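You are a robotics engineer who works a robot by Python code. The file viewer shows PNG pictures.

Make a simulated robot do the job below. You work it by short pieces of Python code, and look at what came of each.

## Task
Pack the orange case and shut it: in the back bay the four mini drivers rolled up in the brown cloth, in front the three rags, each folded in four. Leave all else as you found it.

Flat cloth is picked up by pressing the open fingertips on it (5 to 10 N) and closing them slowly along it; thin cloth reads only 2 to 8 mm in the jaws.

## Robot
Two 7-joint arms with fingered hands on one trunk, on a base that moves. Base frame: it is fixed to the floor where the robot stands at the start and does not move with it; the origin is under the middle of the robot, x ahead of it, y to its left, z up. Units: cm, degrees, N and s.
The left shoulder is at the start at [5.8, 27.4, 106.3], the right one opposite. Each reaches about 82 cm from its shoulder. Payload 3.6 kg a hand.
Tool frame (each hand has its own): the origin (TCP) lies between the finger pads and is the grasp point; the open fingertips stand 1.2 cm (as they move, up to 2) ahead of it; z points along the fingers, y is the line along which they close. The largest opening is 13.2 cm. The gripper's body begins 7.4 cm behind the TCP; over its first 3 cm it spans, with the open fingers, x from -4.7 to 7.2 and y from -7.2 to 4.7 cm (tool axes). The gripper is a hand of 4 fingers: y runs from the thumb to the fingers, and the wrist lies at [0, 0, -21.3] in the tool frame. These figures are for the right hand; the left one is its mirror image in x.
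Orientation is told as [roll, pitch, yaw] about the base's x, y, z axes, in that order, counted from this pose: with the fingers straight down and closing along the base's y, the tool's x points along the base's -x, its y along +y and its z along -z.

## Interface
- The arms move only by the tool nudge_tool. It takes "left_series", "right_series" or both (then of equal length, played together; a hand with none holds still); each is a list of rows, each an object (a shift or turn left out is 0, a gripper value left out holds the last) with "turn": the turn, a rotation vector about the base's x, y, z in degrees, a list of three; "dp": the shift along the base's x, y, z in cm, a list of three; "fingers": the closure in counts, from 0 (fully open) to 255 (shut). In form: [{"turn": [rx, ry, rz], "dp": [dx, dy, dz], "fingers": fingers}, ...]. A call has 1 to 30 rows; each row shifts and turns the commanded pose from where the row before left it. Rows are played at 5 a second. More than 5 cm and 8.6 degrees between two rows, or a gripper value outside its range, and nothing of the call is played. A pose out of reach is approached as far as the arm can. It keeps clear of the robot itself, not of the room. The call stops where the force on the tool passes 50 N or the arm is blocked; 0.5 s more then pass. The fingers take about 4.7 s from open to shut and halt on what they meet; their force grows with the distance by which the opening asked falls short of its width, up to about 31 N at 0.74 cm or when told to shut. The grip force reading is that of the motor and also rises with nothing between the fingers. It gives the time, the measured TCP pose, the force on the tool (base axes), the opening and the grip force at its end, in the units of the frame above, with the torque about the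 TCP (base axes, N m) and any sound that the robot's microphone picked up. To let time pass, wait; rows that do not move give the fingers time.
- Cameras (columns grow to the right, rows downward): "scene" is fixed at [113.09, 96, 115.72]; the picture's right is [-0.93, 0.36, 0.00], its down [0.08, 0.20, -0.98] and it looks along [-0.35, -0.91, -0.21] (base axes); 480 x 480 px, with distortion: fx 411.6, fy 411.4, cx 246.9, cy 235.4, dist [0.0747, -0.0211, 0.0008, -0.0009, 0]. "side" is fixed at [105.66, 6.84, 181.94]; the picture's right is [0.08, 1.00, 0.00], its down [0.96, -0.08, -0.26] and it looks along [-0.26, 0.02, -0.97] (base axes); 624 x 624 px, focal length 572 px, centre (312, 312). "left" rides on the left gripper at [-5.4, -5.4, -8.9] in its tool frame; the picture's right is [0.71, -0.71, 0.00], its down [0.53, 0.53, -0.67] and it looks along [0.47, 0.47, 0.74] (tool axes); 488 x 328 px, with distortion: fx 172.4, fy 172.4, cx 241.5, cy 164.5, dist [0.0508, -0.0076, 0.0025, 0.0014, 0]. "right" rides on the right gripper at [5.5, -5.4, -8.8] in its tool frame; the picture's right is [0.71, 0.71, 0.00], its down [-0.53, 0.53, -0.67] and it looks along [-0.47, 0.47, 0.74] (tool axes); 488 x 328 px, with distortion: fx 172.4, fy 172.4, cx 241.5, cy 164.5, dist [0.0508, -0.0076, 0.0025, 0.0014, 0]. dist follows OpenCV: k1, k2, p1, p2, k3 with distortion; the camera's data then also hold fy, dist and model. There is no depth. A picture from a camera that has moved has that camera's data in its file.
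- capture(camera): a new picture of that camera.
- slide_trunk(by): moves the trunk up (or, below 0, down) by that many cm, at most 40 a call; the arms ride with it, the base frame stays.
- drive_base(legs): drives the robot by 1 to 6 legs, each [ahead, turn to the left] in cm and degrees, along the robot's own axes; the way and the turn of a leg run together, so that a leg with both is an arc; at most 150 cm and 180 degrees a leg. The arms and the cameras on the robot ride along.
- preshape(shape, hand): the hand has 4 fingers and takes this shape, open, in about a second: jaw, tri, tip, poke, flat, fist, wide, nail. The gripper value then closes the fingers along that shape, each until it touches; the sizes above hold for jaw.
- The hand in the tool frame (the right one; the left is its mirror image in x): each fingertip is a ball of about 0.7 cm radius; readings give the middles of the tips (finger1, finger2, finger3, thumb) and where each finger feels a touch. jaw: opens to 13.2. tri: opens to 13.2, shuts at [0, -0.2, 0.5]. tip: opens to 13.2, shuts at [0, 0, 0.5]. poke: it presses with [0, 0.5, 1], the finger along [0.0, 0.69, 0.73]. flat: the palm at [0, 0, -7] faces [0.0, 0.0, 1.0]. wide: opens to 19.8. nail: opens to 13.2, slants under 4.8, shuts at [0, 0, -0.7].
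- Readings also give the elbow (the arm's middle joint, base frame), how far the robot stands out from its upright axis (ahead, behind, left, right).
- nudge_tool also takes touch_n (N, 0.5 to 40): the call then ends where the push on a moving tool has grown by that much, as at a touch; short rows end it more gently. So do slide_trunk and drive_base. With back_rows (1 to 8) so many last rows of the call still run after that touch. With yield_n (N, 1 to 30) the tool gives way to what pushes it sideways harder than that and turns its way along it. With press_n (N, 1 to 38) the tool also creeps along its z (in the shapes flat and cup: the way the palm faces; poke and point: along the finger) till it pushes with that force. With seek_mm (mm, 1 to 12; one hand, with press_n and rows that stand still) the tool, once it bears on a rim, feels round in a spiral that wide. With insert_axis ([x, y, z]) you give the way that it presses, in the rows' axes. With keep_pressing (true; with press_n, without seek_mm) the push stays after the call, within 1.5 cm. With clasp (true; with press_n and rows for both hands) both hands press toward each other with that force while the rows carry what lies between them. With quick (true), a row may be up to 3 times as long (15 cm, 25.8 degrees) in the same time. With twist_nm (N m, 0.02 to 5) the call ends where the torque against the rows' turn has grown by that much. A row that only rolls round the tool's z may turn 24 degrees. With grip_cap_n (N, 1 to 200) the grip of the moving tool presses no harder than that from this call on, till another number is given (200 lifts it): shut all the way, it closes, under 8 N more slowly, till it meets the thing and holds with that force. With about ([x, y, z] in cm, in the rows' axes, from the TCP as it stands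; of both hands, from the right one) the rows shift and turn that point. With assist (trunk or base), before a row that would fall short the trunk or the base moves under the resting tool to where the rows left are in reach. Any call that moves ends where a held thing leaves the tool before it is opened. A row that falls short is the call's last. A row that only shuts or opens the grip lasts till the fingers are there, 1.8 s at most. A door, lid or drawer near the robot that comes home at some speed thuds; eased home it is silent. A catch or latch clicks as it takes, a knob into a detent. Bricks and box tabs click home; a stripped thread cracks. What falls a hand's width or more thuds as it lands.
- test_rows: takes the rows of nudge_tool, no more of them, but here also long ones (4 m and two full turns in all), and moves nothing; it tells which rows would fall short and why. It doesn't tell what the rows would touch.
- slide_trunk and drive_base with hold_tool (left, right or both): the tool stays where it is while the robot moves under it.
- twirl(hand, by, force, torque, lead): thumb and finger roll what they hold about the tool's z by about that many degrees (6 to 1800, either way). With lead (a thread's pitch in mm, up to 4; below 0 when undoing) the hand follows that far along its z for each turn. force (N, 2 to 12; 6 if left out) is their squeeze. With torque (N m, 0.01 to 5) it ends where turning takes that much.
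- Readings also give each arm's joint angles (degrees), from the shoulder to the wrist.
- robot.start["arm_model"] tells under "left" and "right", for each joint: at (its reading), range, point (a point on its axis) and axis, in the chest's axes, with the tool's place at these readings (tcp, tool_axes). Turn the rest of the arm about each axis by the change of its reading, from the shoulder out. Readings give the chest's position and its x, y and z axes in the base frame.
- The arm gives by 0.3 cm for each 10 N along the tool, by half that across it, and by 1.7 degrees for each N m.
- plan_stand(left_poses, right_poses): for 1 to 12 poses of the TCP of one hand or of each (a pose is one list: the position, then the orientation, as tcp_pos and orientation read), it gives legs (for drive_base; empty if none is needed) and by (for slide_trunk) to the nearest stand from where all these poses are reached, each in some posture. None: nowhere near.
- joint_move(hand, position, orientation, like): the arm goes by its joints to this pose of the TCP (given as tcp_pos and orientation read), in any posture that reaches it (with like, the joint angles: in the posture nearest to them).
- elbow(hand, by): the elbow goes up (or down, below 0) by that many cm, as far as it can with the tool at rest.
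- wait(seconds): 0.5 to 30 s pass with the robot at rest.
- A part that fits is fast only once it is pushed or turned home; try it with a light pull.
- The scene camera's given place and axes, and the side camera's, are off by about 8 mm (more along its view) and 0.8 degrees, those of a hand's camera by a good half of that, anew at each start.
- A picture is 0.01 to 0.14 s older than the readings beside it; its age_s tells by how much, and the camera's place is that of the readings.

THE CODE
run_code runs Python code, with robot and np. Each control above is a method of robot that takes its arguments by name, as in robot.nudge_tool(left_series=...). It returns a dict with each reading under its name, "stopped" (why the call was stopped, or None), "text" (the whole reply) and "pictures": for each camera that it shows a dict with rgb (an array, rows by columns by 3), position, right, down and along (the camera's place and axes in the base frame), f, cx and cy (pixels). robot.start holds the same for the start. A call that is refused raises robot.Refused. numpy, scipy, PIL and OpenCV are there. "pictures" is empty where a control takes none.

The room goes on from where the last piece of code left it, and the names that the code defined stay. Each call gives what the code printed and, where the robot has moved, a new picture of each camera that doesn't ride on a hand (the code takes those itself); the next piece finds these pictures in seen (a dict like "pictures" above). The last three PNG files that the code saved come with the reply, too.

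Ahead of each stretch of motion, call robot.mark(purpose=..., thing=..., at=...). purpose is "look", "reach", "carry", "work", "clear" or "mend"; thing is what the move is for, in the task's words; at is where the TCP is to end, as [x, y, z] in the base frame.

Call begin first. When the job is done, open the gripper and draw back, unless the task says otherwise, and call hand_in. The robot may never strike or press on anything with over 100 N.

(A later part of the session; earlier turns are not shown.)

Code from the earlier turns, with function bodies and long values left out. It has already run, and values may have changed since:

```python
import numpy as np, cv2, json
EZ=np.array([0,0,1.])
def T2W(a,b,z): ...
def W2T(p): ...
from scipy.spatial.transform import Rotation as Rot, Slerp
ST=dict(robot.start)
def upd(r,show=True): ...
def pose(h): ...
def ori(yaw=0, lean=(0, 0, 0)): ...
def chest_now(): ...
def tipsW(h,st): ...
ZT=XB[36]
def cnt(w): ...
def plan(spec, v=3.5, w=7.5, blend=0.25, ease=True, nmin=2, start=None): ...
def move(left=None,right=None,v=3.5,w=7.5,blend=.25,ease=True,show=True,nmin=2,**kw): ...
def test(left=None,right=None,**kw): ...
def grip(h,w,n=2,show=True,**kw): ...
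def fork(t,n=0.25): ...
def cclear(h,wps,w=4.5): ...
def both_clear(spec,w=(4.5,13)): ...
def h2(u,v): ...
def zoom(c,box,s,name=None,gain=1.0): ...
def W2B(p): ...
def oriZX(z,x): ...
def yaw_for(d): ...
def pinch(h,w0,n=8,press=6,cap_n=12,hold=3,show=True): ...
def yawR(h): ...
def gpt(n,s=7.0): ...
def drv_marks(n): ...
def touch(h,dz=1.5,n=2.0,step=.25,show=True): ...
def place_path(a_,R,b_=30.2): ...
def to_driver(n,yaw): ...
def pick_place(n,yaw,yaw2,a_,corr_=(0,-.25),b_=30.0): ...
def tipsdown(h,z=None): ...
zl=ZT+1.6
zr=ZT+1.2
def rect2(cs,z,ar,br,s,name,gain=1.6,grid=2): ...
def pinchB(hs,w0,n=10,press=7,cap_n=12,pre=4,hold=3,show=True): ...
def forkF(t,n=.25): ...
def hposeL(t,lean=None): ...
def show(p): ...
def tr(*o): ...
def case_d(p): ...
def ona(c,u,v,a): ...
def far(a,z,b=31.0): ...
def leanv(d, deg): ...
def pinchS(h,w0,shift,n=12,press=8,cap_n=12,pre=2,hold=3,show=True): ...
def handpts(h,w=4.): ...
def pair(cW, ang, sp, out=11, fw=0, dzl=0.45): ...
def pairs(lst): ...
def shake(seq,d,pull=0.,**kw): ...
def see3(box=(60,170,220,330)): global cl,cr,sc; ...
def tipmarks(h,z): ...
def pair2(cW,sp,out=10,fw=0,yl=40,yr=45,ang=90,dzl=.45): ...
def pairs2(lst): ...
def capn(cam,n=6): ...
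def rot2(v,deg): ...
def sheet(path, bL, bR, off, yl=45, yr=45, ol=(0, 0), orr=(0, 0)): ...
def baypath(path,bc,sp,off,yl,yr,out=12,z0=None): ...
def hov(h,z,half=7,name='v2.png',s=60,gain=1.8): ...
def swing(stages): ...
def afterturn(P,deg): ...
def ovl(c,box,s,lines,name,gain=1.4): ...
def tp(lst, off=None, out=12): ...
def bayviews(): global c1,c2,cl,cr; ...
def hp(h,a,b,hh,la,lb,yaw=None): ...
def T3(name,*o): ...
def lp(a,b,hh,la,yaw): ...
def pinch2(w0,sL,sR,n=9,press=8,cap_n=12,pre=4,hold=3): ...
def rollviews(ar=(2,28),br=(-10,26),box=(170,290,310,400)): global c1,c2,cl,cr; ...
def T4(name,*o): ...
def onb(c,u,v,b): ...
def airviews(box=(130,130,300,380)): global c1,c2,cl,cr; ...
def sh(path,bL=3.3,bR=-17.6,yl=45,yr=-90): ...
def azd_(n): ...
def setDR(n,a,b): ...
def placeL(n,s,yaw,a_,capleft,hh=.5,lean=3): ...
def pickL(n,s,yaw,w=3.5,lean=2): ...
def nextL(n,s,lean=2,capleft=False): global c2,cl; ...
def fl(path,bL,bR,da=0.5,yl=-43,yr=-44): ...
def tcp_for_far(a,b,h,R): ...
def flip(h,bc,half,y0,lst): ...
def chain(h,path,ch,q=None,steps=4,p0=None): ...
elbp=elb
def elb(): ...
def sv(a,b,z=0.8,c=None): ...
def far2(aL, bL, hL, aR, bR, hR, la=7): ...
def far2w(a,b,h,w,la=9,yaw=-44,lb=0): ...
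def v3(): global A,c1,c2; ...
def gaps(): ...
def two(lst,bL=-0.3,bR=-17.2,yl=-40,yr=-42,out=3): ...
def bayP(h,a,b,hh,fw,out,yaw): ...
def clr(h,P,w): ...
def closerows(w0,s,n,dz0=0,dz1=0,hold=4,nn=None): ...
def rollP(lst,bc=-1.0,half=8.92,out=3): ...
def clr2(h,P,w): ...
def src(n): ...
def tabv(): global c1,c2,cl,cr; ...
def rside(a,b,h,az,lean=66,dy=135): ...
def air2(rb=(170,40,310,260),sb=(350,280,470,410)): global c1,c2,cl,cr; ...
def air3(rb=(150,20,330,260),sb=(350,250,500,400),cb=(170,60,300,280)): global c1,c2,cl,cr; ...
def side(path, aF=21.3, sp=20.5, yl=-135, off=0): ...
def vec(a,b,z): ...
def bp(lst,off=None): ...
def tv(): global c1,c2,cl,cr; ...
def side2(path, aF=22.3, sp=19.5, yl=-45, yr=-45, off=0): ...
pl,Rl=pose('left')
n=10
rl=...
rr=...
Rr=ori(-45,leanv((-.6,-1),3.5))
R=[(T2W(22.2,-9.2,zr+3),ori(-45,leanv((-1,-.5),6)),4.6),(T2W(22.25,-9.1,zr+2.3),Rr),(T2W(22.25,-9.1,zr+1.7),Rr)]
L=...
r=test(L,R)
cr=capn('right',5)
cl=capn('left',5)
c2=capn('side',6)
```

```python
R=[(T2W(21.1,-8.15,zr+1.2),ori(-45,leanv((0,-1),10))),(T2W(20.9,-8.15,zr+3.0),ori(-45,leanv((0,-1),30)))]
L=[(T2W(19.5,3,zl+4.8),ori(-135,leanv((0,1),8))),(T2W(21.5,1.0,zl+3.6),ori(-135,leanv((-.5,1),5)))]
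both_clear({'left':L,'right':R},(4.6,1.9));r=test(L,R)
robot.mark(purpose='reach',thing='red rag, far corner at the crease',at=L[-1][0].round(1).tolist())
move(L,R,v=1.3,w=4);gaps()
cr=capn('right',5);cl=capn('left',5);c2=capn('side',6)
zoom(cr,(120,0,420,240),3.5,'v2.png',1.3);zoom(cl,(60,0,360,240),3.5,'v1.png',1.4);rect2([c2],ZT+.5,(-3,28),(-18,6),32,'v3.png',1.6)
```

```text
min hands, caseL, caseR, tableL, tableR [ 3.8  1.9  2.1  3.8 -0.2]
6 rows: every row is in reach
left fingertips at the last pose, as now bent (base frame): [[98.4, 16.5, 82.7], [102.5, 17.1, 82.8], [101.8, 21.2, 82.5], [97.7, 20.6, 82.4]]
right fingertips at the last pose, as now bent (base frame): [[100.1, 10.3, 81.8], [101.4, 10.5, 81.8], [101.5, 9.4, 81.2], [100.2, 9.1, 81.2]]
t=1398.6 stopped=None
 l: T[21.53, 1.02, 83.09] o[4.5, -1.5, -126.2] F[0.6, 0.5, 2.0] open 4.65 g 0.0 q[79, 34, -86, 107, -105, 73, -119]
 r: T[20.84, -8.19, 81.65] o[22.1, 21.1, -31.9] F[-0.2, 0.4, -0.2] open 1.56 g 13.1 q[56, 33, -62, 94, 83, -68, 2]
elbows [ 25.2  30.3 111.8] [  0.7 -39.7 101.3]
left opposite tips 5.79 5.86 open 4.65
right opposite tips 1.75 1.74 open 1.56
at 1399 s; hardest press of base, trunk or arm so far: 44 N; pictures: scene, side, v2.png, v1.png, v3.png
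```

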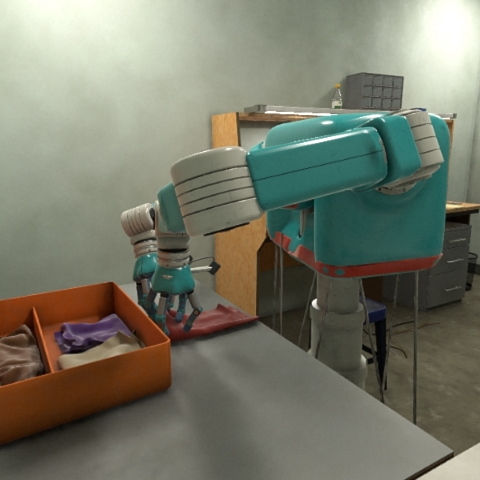

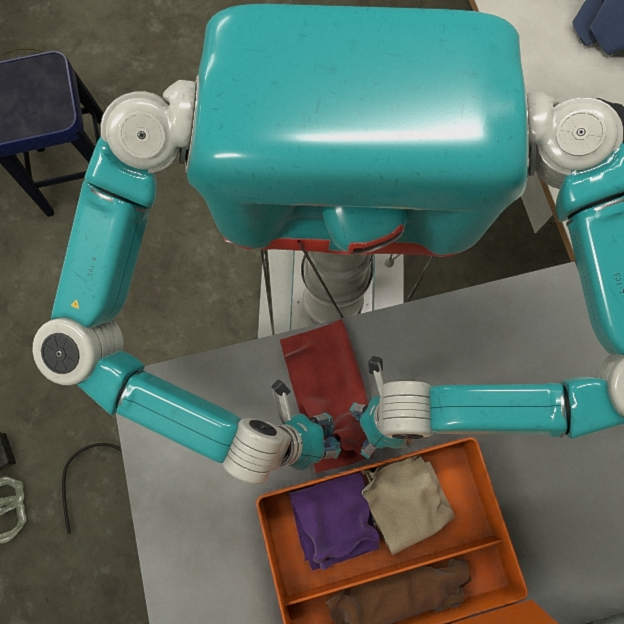

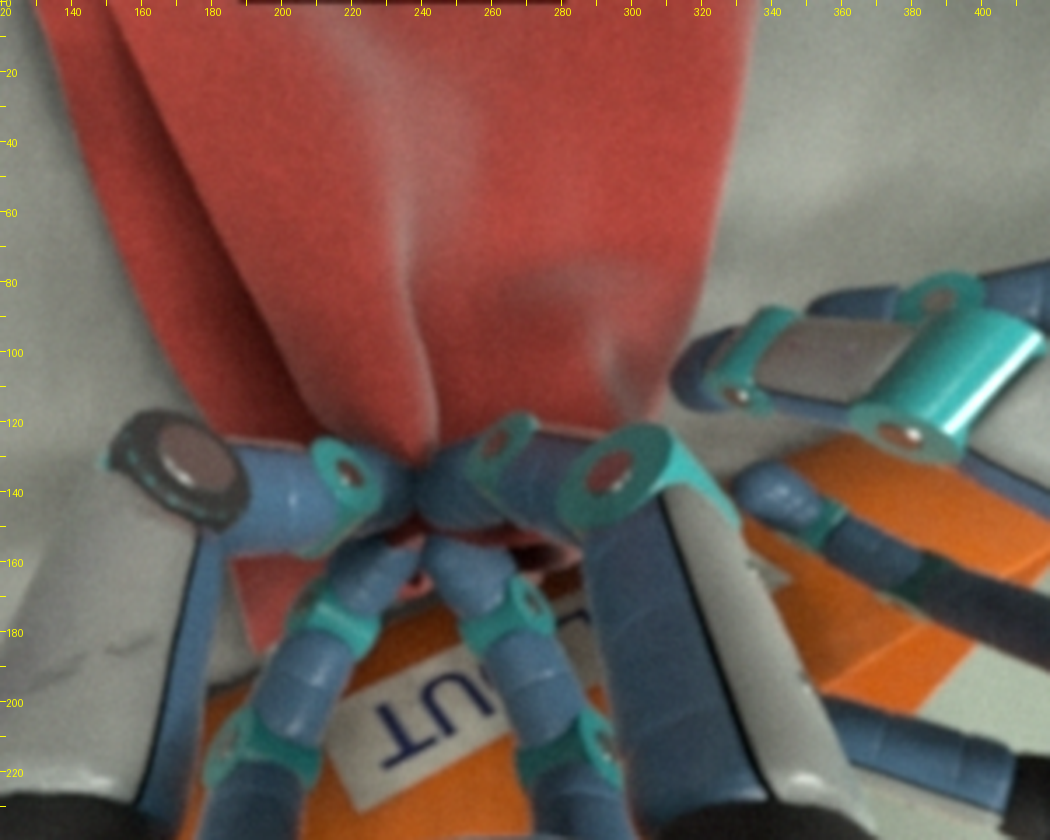

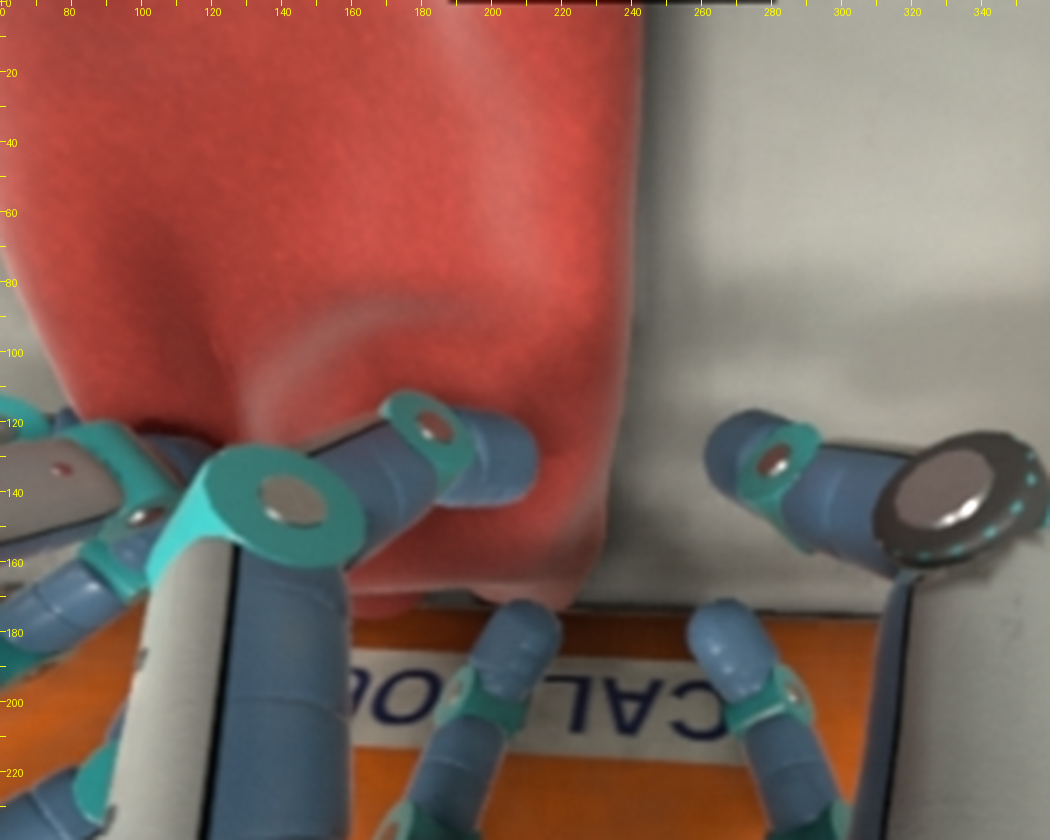

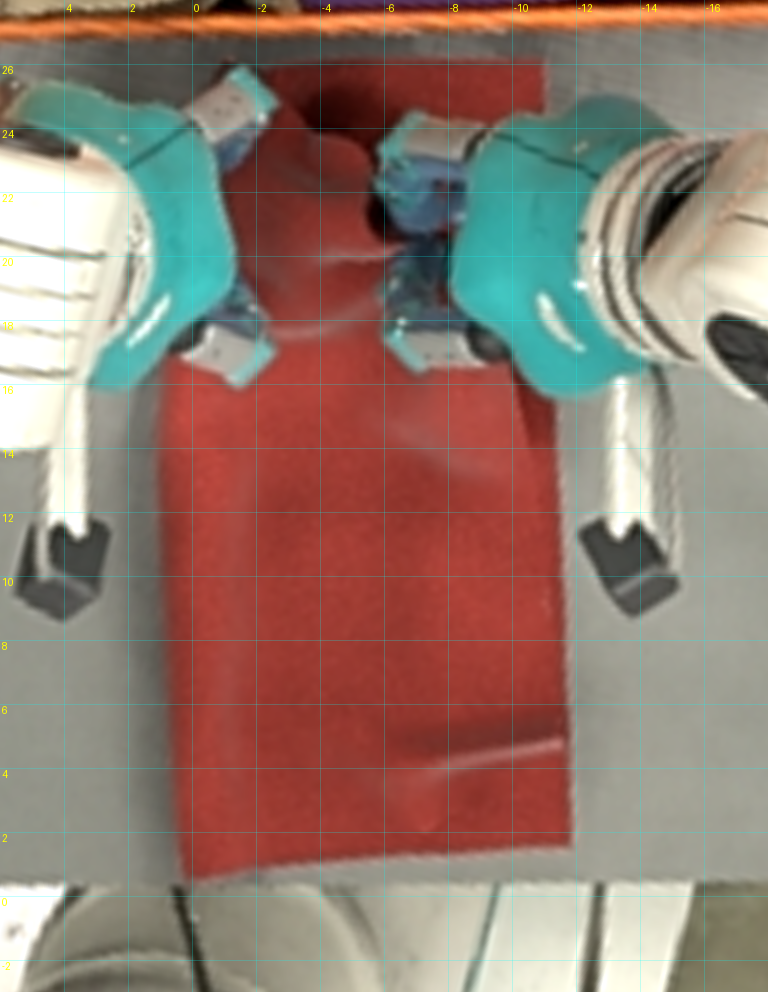

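```python
ch=chest_now()
for az,ln in((-115,80),(-110,70),(-120,72)):
    R=[(T2W(20,-15,zr+7),ori(-35,leanv((0,-1),25))),rside(6,-19,8,-95,45,120),rside(-4.5,-17,4,az,ln-8),rside(-4.8,-14.5,1.2,az,ln),rside(-2.6,-9.5,.5,az,ln)]
    for q,e1,e2,_ in chain('right',R,ch,p0=pose('right')): print(az,q.round(0),round(e1,1),round(e2,1),elbp('right',q,ch))
    p,Rr=R[-1];H=handpts('right',4.4);Q=np.array([W2T(p+Rr@x[:3])-[0,0,ZT] for x in H])
    dd=np.hypot(np.maximum(.5-Q[:,0],0),np.maximum(Q[:,2],0))-H[:,3];print('clear of table edge',dd.min().round(1),Q[dd.argmin()].round(1))
    r=test(None,R)
L=[(T2W(14,2,zl+6),ori(-60,leanv((0,1),6))),(T2W(4,-.5,zl+4),ori(45,leanv((1,0),5))),(T2W(3.3,-.5,zl),ori(45)),(T2W(-2.7,-1.5,zl+.6),ori(45,leanv((1,.4),36)))]
for q,e1,e2,_ in chain('left',L,ch,p0=pose('left')): print(q.round(0),round(e1,1),round(e2,1),elbp('left',q,ch))
r=test(L)
```

```text
-115 [ 59.  43. -60. 101.  87. -74.  -8.] 0.0 0.0 [ -1. -44.  27.]
-115 [ 30.  68. -48. 126.  99. -54. -84.] 0.0 0.0 [-18. -52.  27.]
-115 [ -22.   62.  -29.  128.  119.  -36. -142.] 0.0 0.0 [-37. -46.  22.]
-115 [ -23.   50.  -31.  119.  124.  -43. -154.] 0.0 0.0 [-38. -42.  17.]
-115 [ -17.   45.  -39.  119.  115.  -36. -148.] 0.0 0.0 [-36. -41.  15.]
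clear of table edge 0.5 [ -0.7 -10.2  -1.6]
20 rows: every row is in reach
right fingertips at the last pose, as now bent (base frame): [[77.3, 5.0, 77.7], [77.4, 5.3, 79.0], [78.6, 4.9, 79.0], [78.5, 4.6, 77.7]]
-110 [ 59.  43. -60. 101.  87. -74.  -8.] 0.0 0.0 [ -1. -44.  27.]
-110 [ 30.  68. -48. 126.  99. -54. -84.] 0.0 0.0 [-18. -52.  27.]
-110 [  -8.   73.  -41.  134.  106.  -28. -124.] 0.0 0.0 [-32. -50.  26.]
-110 [ -13.   61.  -40.  125.  114.  -34. -141.] 0.0 0.0 [-34. -47.  20.]
-110 [  -5.   55.  -50.  125.  100.  -28. -126.] 0.0 0.0 [-31. -46.  17.]
clear of table edge 0.6 [ -0.8 -10.4  -1.6]
19 rows: every row is in reach
right fingertips at the last pose, as now bent (base frame): [[77.3, 4.8, 77.8], [77.4, 5.3, 78.9], [78.6, 5.1, 78.9], [78.5, 4.6, 77.8]]
-120 [ 59.  43. -60. 101.  87. -74.  -8.] 0.0 0.0 [ -1. -44.  27.]
-120 [ 30.  68. -48. 126.  99. -54. -84.] 0.0 0.0 [-18. -52.  27.]
-120 [ -16.   72.  -39.  136.  103.  -19. -122.] 0.0 0.0 [-35. -49.  26.]
-120 [ -23.   57.  -36.  127.  114.  -28. -143.] 0.0 0.0 [-38. -44.  20.]
-120 [ -13.   53.  -48.  127.   96.  -20. -126.] 0.0 0.0 [-34. -44.  17.]
clear of table edge 0.7 [ -0.9 -10.7  -1.6]
20 rows: every row is in reach
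right fingertips at the last pose, as now bent (base frame): [[77.3, 5.0, 77.8], [77.4, 5.4, 78.9], [78.6, 4.9, 78.9], [78.5, 4.5, 77.8]]
[  72.   34.  -78.  121. -109.   83.  -33.] 0.0 0.0 [24. 31. 30.]
[  56.   14.  -71.  119. -117.  104.   79.] 0.0 0.0 [19. 24. 20.]
[  55.   12.  -78.  117. -126.  102.   80.] 0.0 0.0 [18. 24. 19.]
[  40.   19.  -67.  116. -108.   83.   62.] 0.0 0.0 [14. 31. 14.]
33 rows: every row is in reach
left fingertips at the last pose, as now bent (base frame): [[77.6, 14.5, 78.1], [74.1, 14.2, 80.4], [75.0, 10.3, 81.3], [78.5, 10.5, 79.0]]
at 1399 s; hardest press of base, trunk or arm so far: 44 N; pictures: scene, side
```

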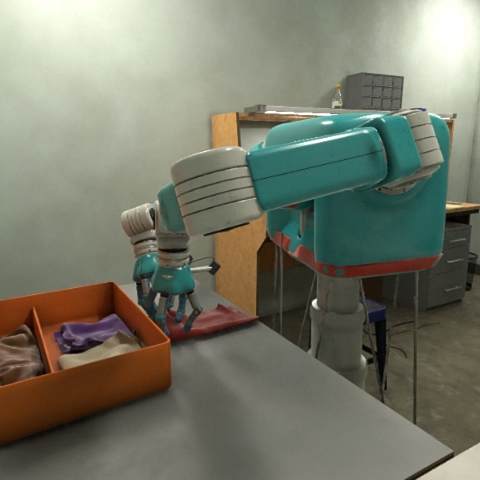

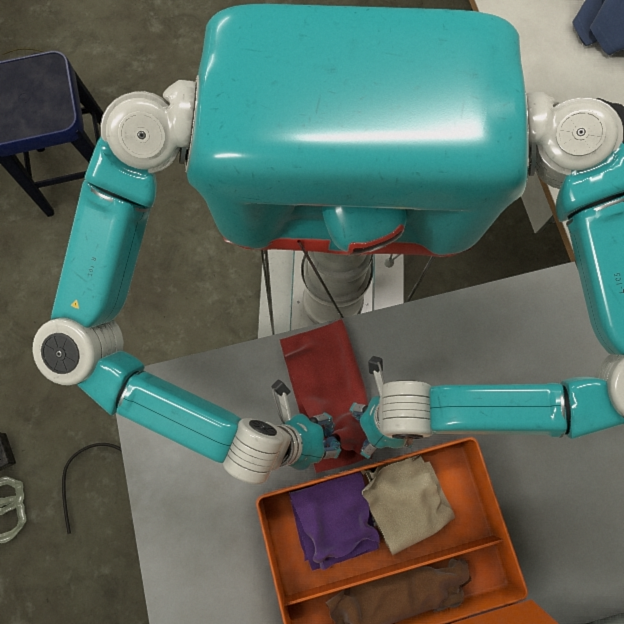

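```python
tv()
rect2([c2],ZT+.6,(-6,55),(-30,22),16,'v3.png',1.6)
for h in('left','right'): print(h,(W2T(pose(h)[0])-[0,0,ZT]).round(1))
```

```text
left [21.5  1.   5.2]
right [20.8 -8.2  3.8]
at 1399 s; hardest press of base, trunk or arm so far: 44 N; pictures: v1.png, v2.png, v3.png
```

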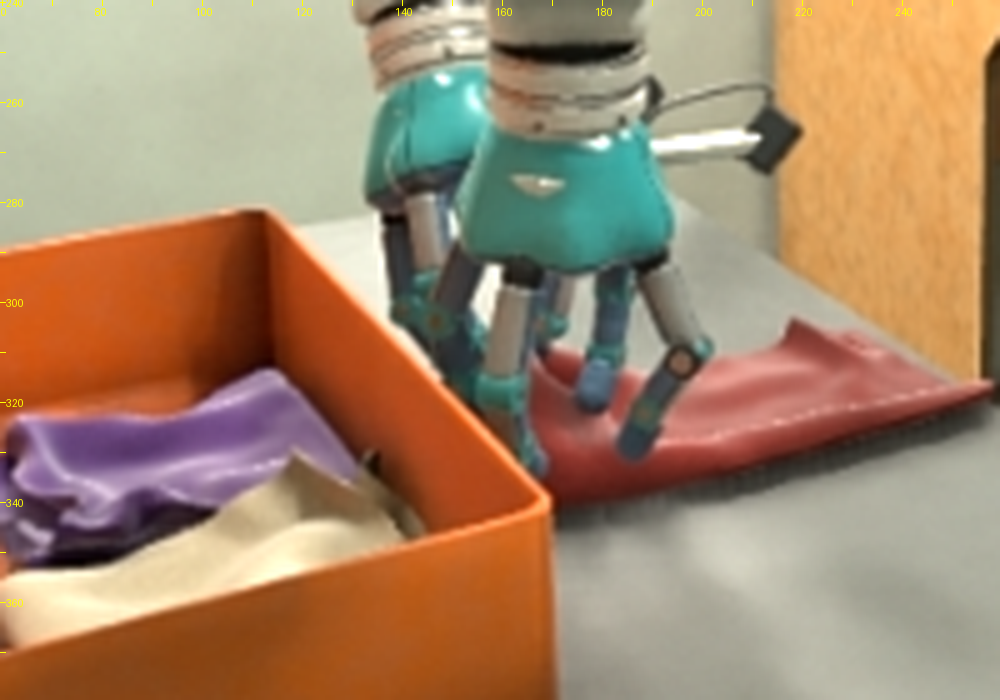

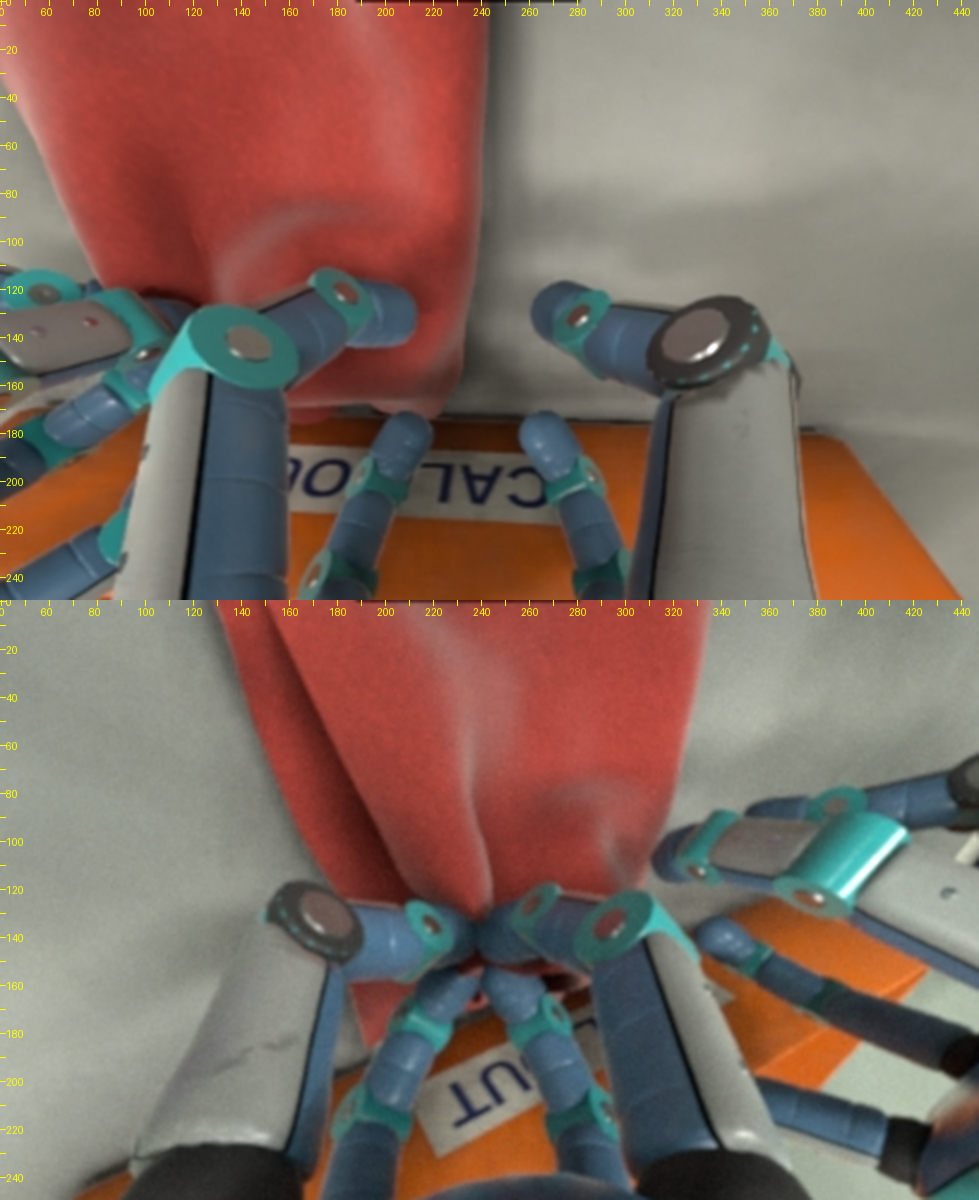

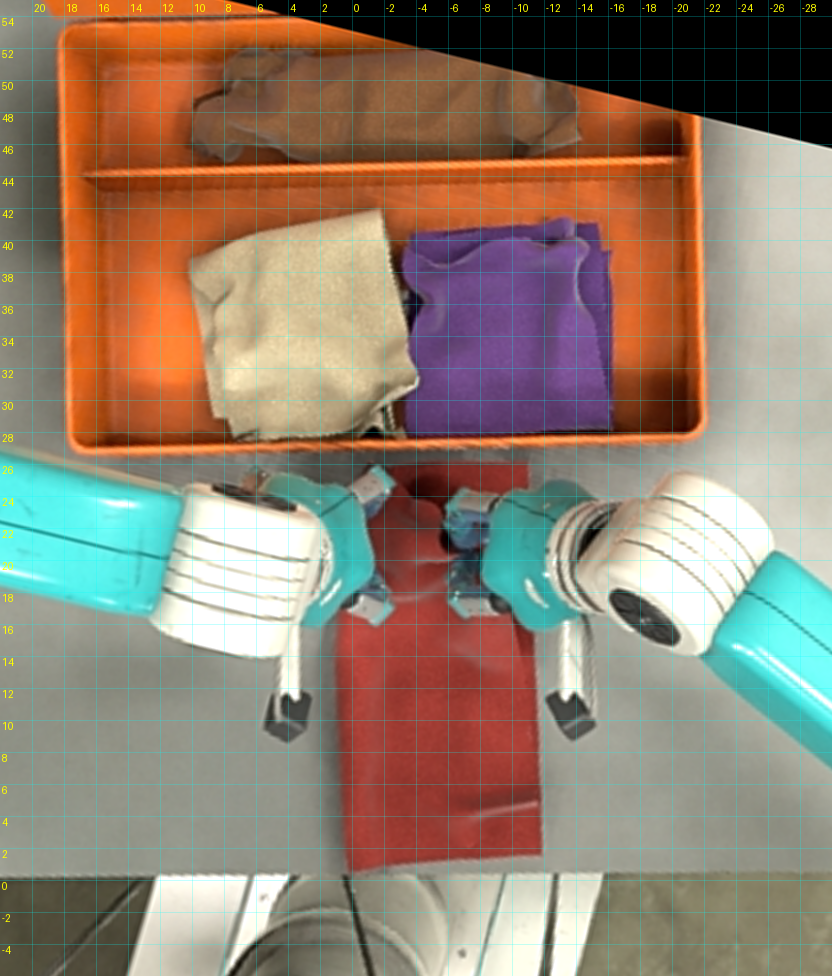

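```python
R=[(T2W(21.8,-8.7,ZT+2.8),ori(-45,leanv((0,-1),22)))]
both_clear({'right':R},(4.65,5));r=test(None,R)
robot.mark(purpose='clear',thing='red rag, top far corner',at=R[-1][0].round(1).tolist())
if 'every row' in r['text']:
    move(None,R,v=1.0,w=4)
    grip('right',5,n=3)
R=[(T2W(21.3,-10.5,zr+5),ori(-42,leanv((0,-1),23))),(T2W(18,-15.5,zr+7),ori(-35,leanv((0,-1),25))),rside(6,-19,8,-95,45,120),rside(-3.5,-18,5,-115,68)]
L=[(T2W(19,1.5,zl+5.2),ori(-115,leanv((0,1),6))),(T2W(14,2,zl+6),ori(-60,leanv((0,1),6))),(T2W(8,.8,zl+5.5),ori(0,leanv((.5,1),5))),(T2W(4,-.5,zl+4),ori(45,leanv((1,0),5)))]
both_clear({'left':L,'right':R},(4.65,5));r=test(L,R)
tv()
```

```text
min hands, caseL, caseR, tableL, tableR [3.5 1.8 1.6 3.8 0.8]
3 rows: every row is in reach
right fingertips at the last pose, as now bent (base frame): [[101.1, 9.9, 80.7], [102.4, 10.2, 80.6], [102.6, 9.0, 80.2], [101.3, 8.7, 80.3]]
t=1399.8 stopped=None
 l: T[21.51, 1.02, 83.09] o[4.5, -1.6, -126.2] F[0.6, 0.4, 2.0] open 4.65 g 0.1 q[79, 34, -86, 107, -105, 73, -119]
 r: T[21.74, -8.62, 80.65] o[15.8, 15.3, -33.7] F[-0.3, 0.6, 0.1] open 1.56 g 12.8 q[60, 30, -66, 92, 78, -71, 6]
elbows [ 25.2  30.3 111.8] [  2.5 -38.2 102.4]
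t=1401.2 stopped=None
 l: T[21.51, 1.01, 83.09] o[4.5, -1.6, -126.2] F[0.6, 0.6, 2.0] open 4.65 g 0.1 q[79, 34, -86, 107, -105, 73, -119]
 r: T[21.75, -8.64, 80.68] o[15.9, 15.3, -33.7] F[-0.3, 0.5, 0.1] open 5.13 g 0.1 q[60, 30, -66, 92, 78, -71, 6]
  left_mean force: [0.61, 0.54, 2.0]
  right_mean force: [-0.32, 0.55, 0.12]
elbows [ 25.2  30.3 111.8] [  2.5 -38.2 102.4]
min hands, caseL, caseR, tableL, tableR [ 3.7  2.1  1.7  3.9 -1.1]
27 rows: every row is in reach
left fingertips at the last pose, as now bent (base frame): [[84.7, 17.0, 82.8], [80.6, 16.3, 83.2], [81.3, 12.3, 83.2], [85.4, 12.9, 82.8]]
right fingertips at the last pose, as now bent (base frame): [[76.2, -3.6, 80.6], [76.6, -1.9, 84.8], [81.0, -3.2, 84.8], [80.5, -4.8, 80.6]]
at 1401 s; hardest press of base, trunk or arm so far: 44 N; pictures: scene, side, v1.png, v3.png, v2.png
```

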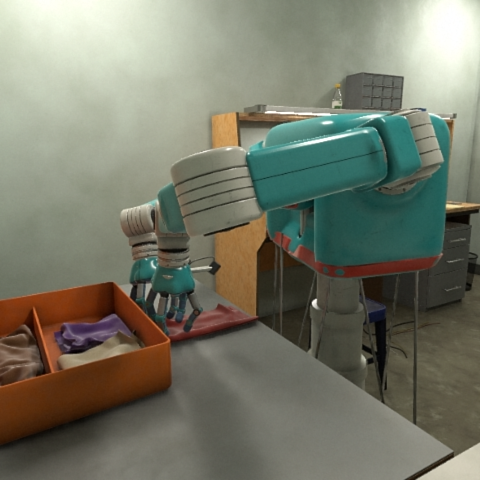

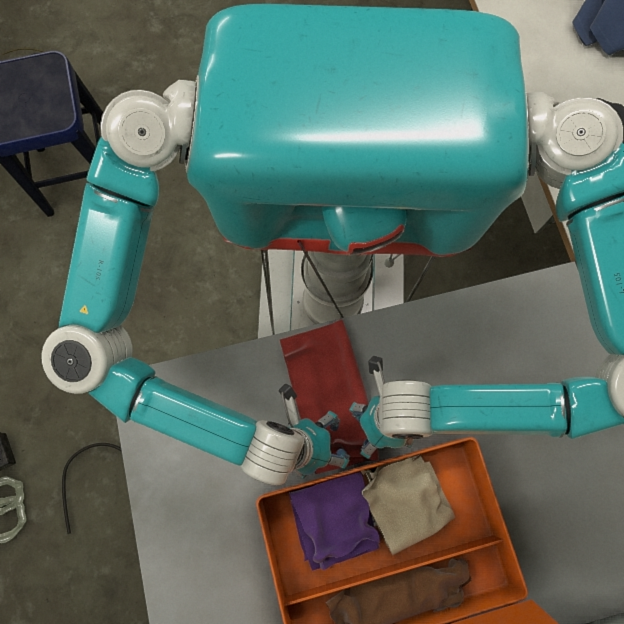

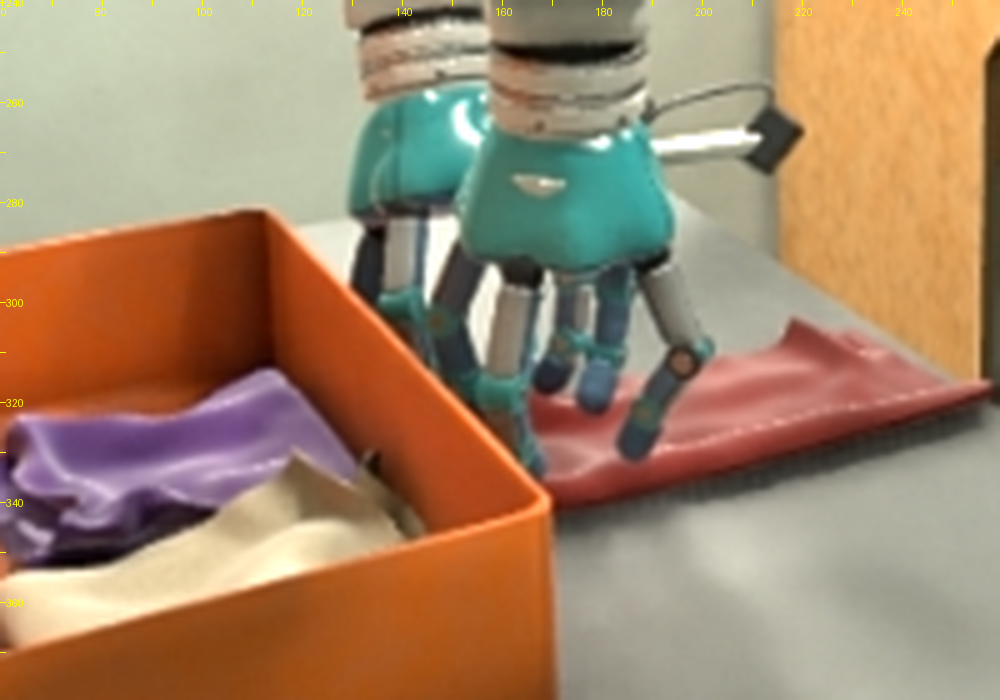

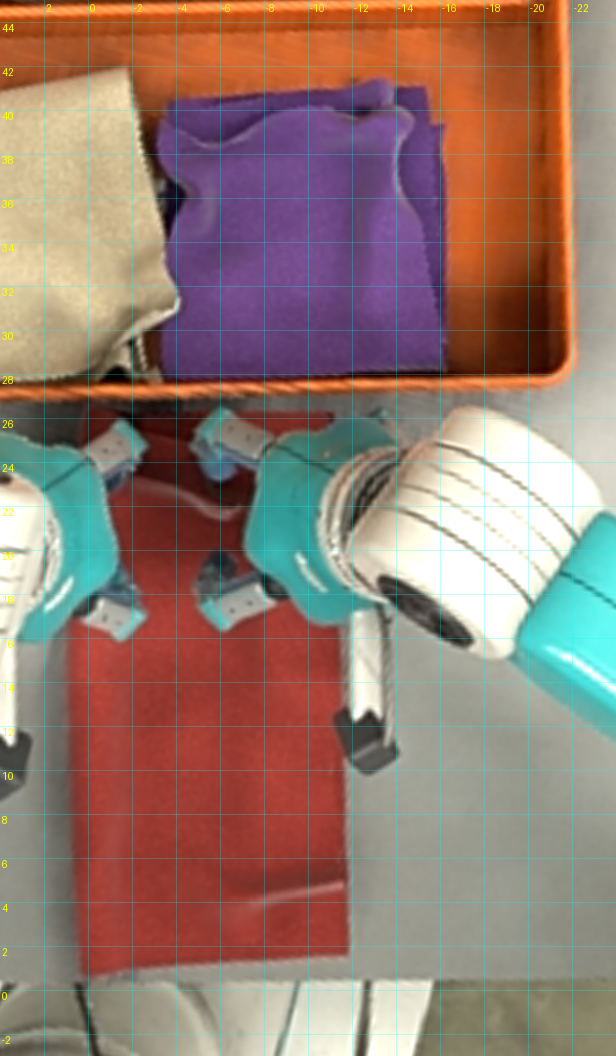

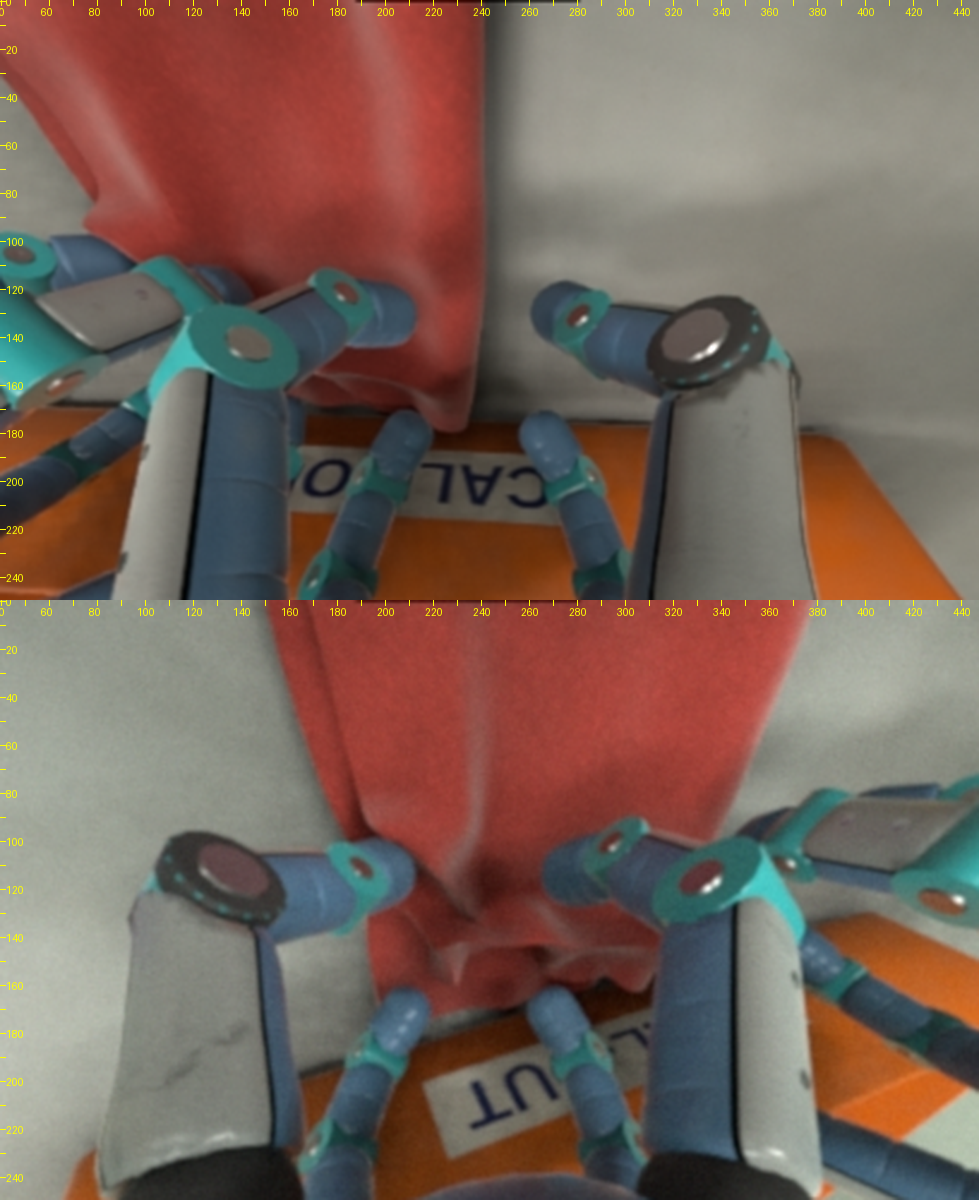

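```python
def tab_d(Q):
    # Q: rows (a,b,h); distance to the table slab (top h=0, front edge a=.5)
    return np.hypot(np.maximum(.5-Q[:,0],0),np.maximum(Q[:,2],0))
def edge_clear(spec,w=(4.5,4.5)):
    rows=plan(spec);P={h:list(pose(h)) for h in spec};out={h:[] for h in spec}
    for k in range(len(next(iter(rows.values())))):
        for h,ww in zip(('left','right'),w):
            if h in spec:
                r=rows[h+'_series'][k];P[h][0]=P[h][0]+r['dp'];P[h][1]=Rot.from_rotvec(np.radians(r['turn'])).as_matrix()@P[h][1]
                H=handpts(h,ww);Q=np.array([W2T(P[h][0]+P[h][1]@x[:3])-[0,0,ZT] for x in H]);out[h].append((tab_d(Q)-H[:,3]).min())
    for h in out: print(h,'table clearance',np.round(out[h],1))
edge_clear({'left':L,'right':R},(4.65,5.1))
```

```text
left table clearance [3.9 4.4 4.9 5.3 5.4 5.5 5.6 5.7 5.9 6.  6.1 6.1 6.1 6.  5.9 5.9 5.8 5.8
 5.7 5.6 5.5 5.2 4.9 4.7 4.4 4.3 4.2]
right table clearance [1.1 2.  3.2 4.  4.4 4.6 4.9 5.1 5.4 5.6 5.8 5.7 5.5 5.4 5.2 5.1 5.  5.
 4.9 4.8 4.4 3.9 3.4 2.9 2.5 2.6 2.7]
at 1401 s; hardest press of base, trunk or arm so far: 44 N; pictures: none, as the robot has not moved
```

```python
robot.mark(purpose='reach',thing='red rag, near corner at the crease',at=L[-1][0].round(1).tolist())
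move(L,R)
tv()
rect2([c2],ZT+.5,(-6,29),(-20,8),30,'v3.png',1.6)
```

```text
t=1407.1 stopped=None
 l: T[3.97, -0.49, 83.51] o[4.0, 3.6, 54.3] F[1.0, 0.3, 1.9] open 4.65 g 0.0 q[62, 15, -74, 119, -113, 99, 82]
 r: T[-3.49, -17.96, 82.88] o[60.2, -41.2, 4.4] F[-0.3, -0.1, -0.1] open 5.13 g 0.0 q[-15, 71, -35, 132, 120, -28, -137]
elbows [ 20.4  24.1 100.3] [-34.5 -49.3 103.1]
at 1407 s; hardest press of base, trunk or arm so far: 44 N; pictures: scene, side, v1.png, v2.png, v3.png
```

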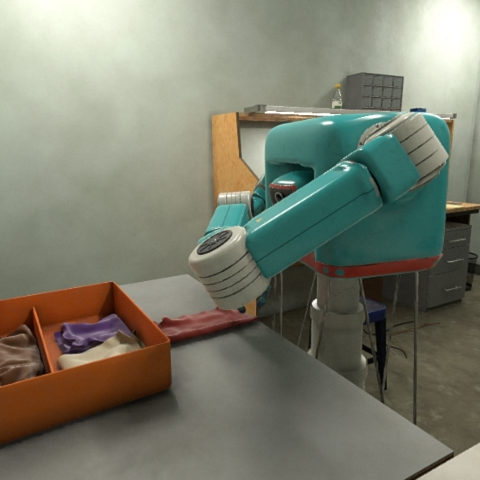

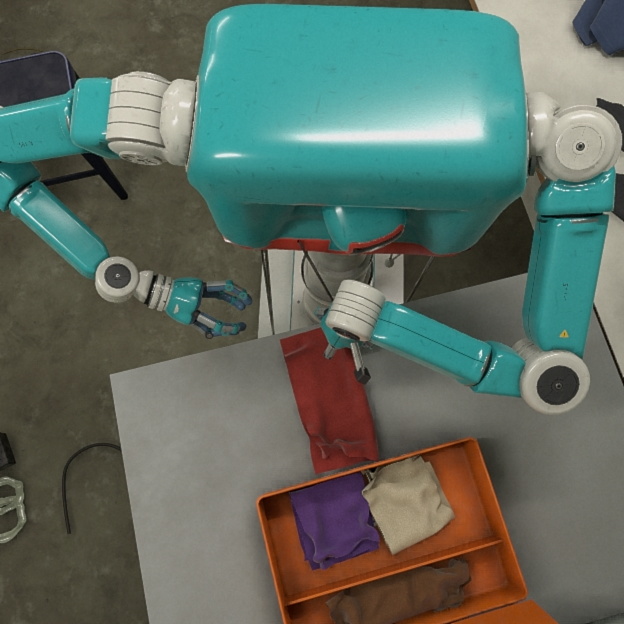

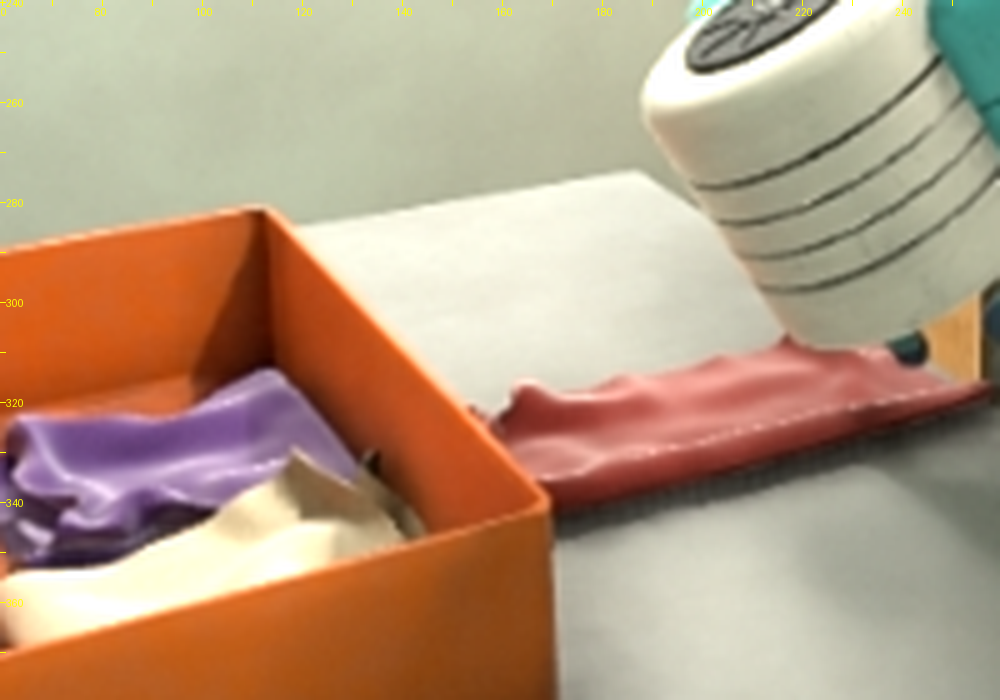

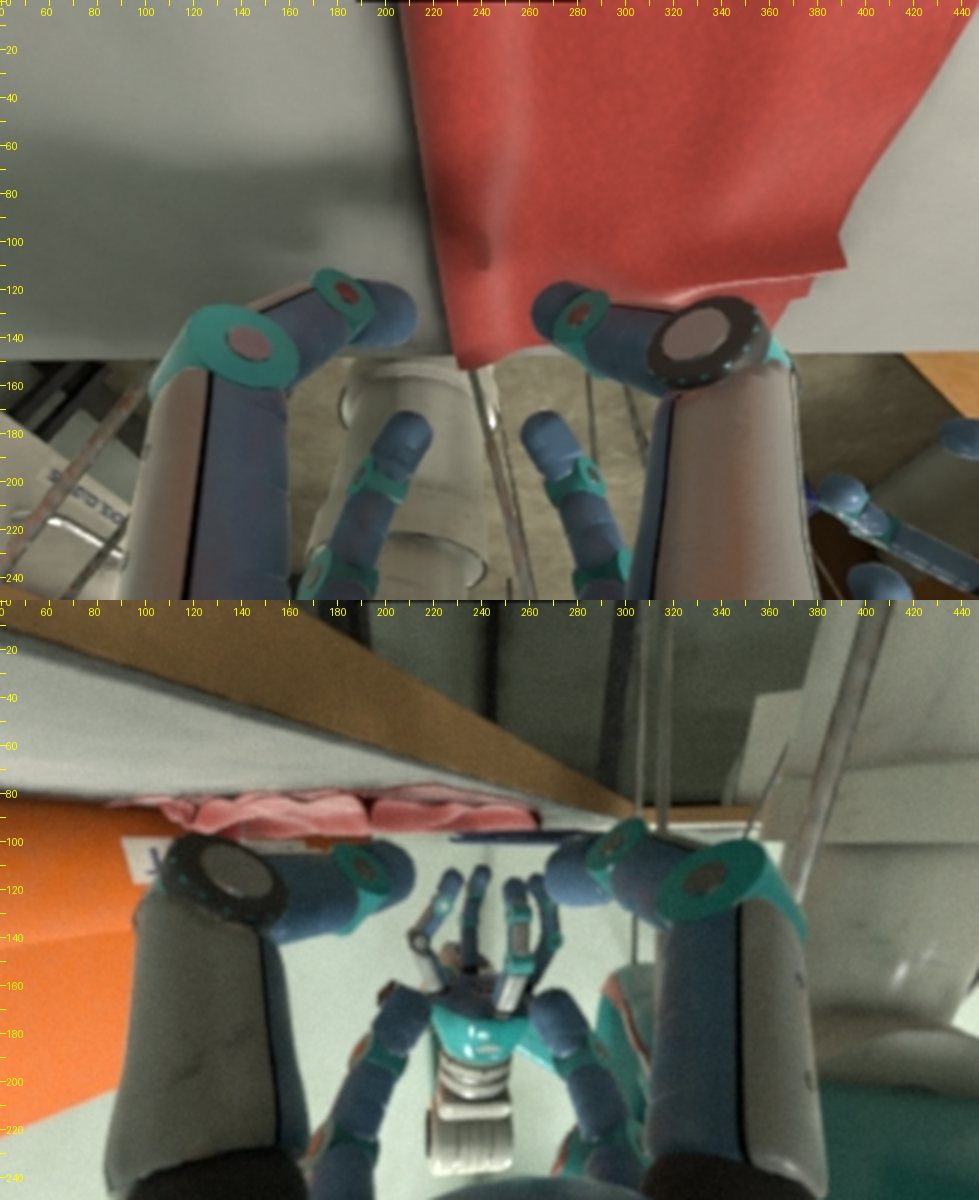

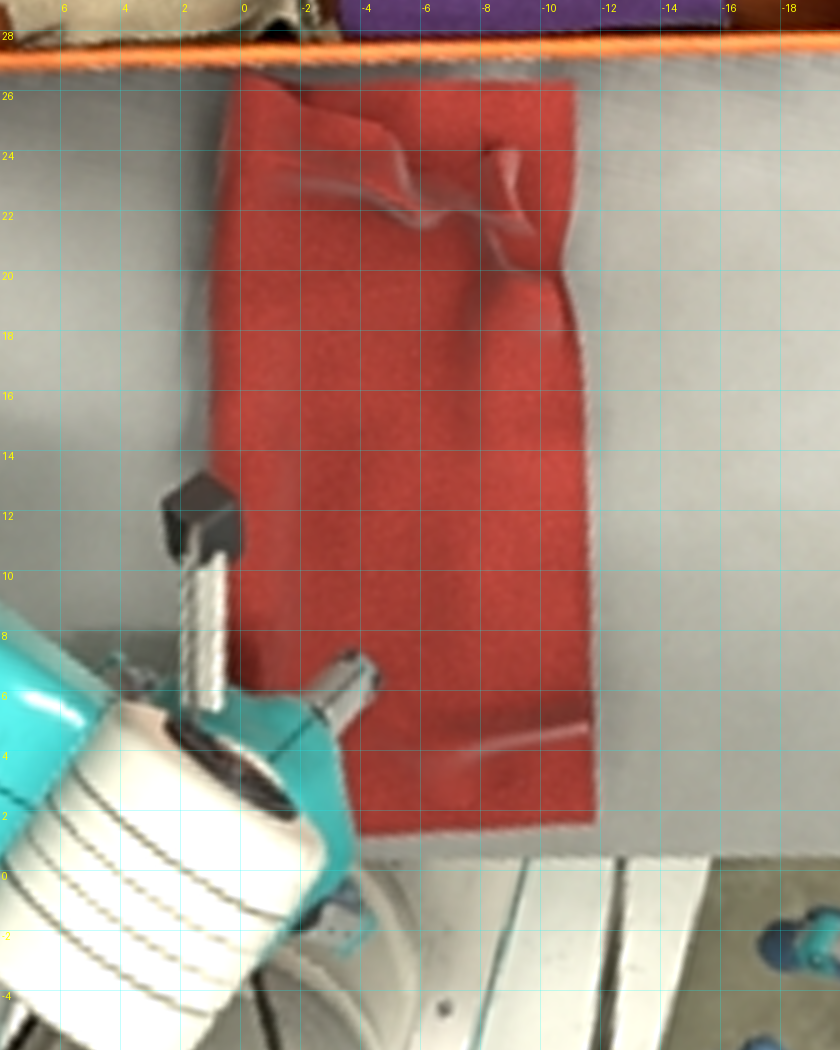

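```python
L=[(T2W(3.4,-.45,zl+.9),ori(45))]
r=test(L)
robot.mark(purpose='reach',thing='red rag, near corner at the crease',at=T2W(3.4,-.45,zl).round(1).tolist())
if 'every row' in r['text']:
    move(L,None,v=1.5,show=False)
    touch('left',1.5,2.0)
cl=capn('left',5);cr=capn('right',5);zoom(cl,(100,0,400,220),3.5,'v1.png',1.4);zoom(cr,(100,30,380,200),3.5,'v2.png',1.2)
for p in tipsW('left',ST): print((W2T(p)-[0,0,ZT]).round(1))
```

```text
2 rows: every row is in reach
left fingertips at the last pose, as now bent (base frame): [[84.2, 16.9, 79.8], [80.1, 16.3, 79.8], [80.8, 12.2, 79.8], [84.9, 12.8, 79.8]]
t=1410.0 stopped=stopped in row 5 (left hand): the force on the tool changed by as much as was asked; the commanded pose now lies on the row's line, as far along as the tool got
 l: T[3.37, -0.47, 79.61] o[0.1, 0.3, 54.2] F[0.8, 0.4, 3.7] open 4.62 g 0.1 q[60, 13, -81, 118, -122, 97, 84]
 r: T[-3.5, -17.95, 82.89] o[60.2, -41.1, 4.4] F[-0.2, -0.1, -0.2] open 5.13 g 0.1 q[-15, 71, -35, 132, 120, -28, -137]
  stopped in row 5 (left hand): the force on the tool changed by as much as was asked; the commanded pose now lies on the row's line, as far along as the tool got
elbows [19.4 23.6 98.9] [-34.5 -49.2 103.2]
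[5.4 1.6 1.2]
[1.4 1.6 1.2]
[ 1.4 -2.5  1.2]
[ 5.5 -2.6  1.2]
at 1410 s; hardest press of base, trunk or arm so far: 44 N; pictures: scene, side, v1.png, v2.png
```

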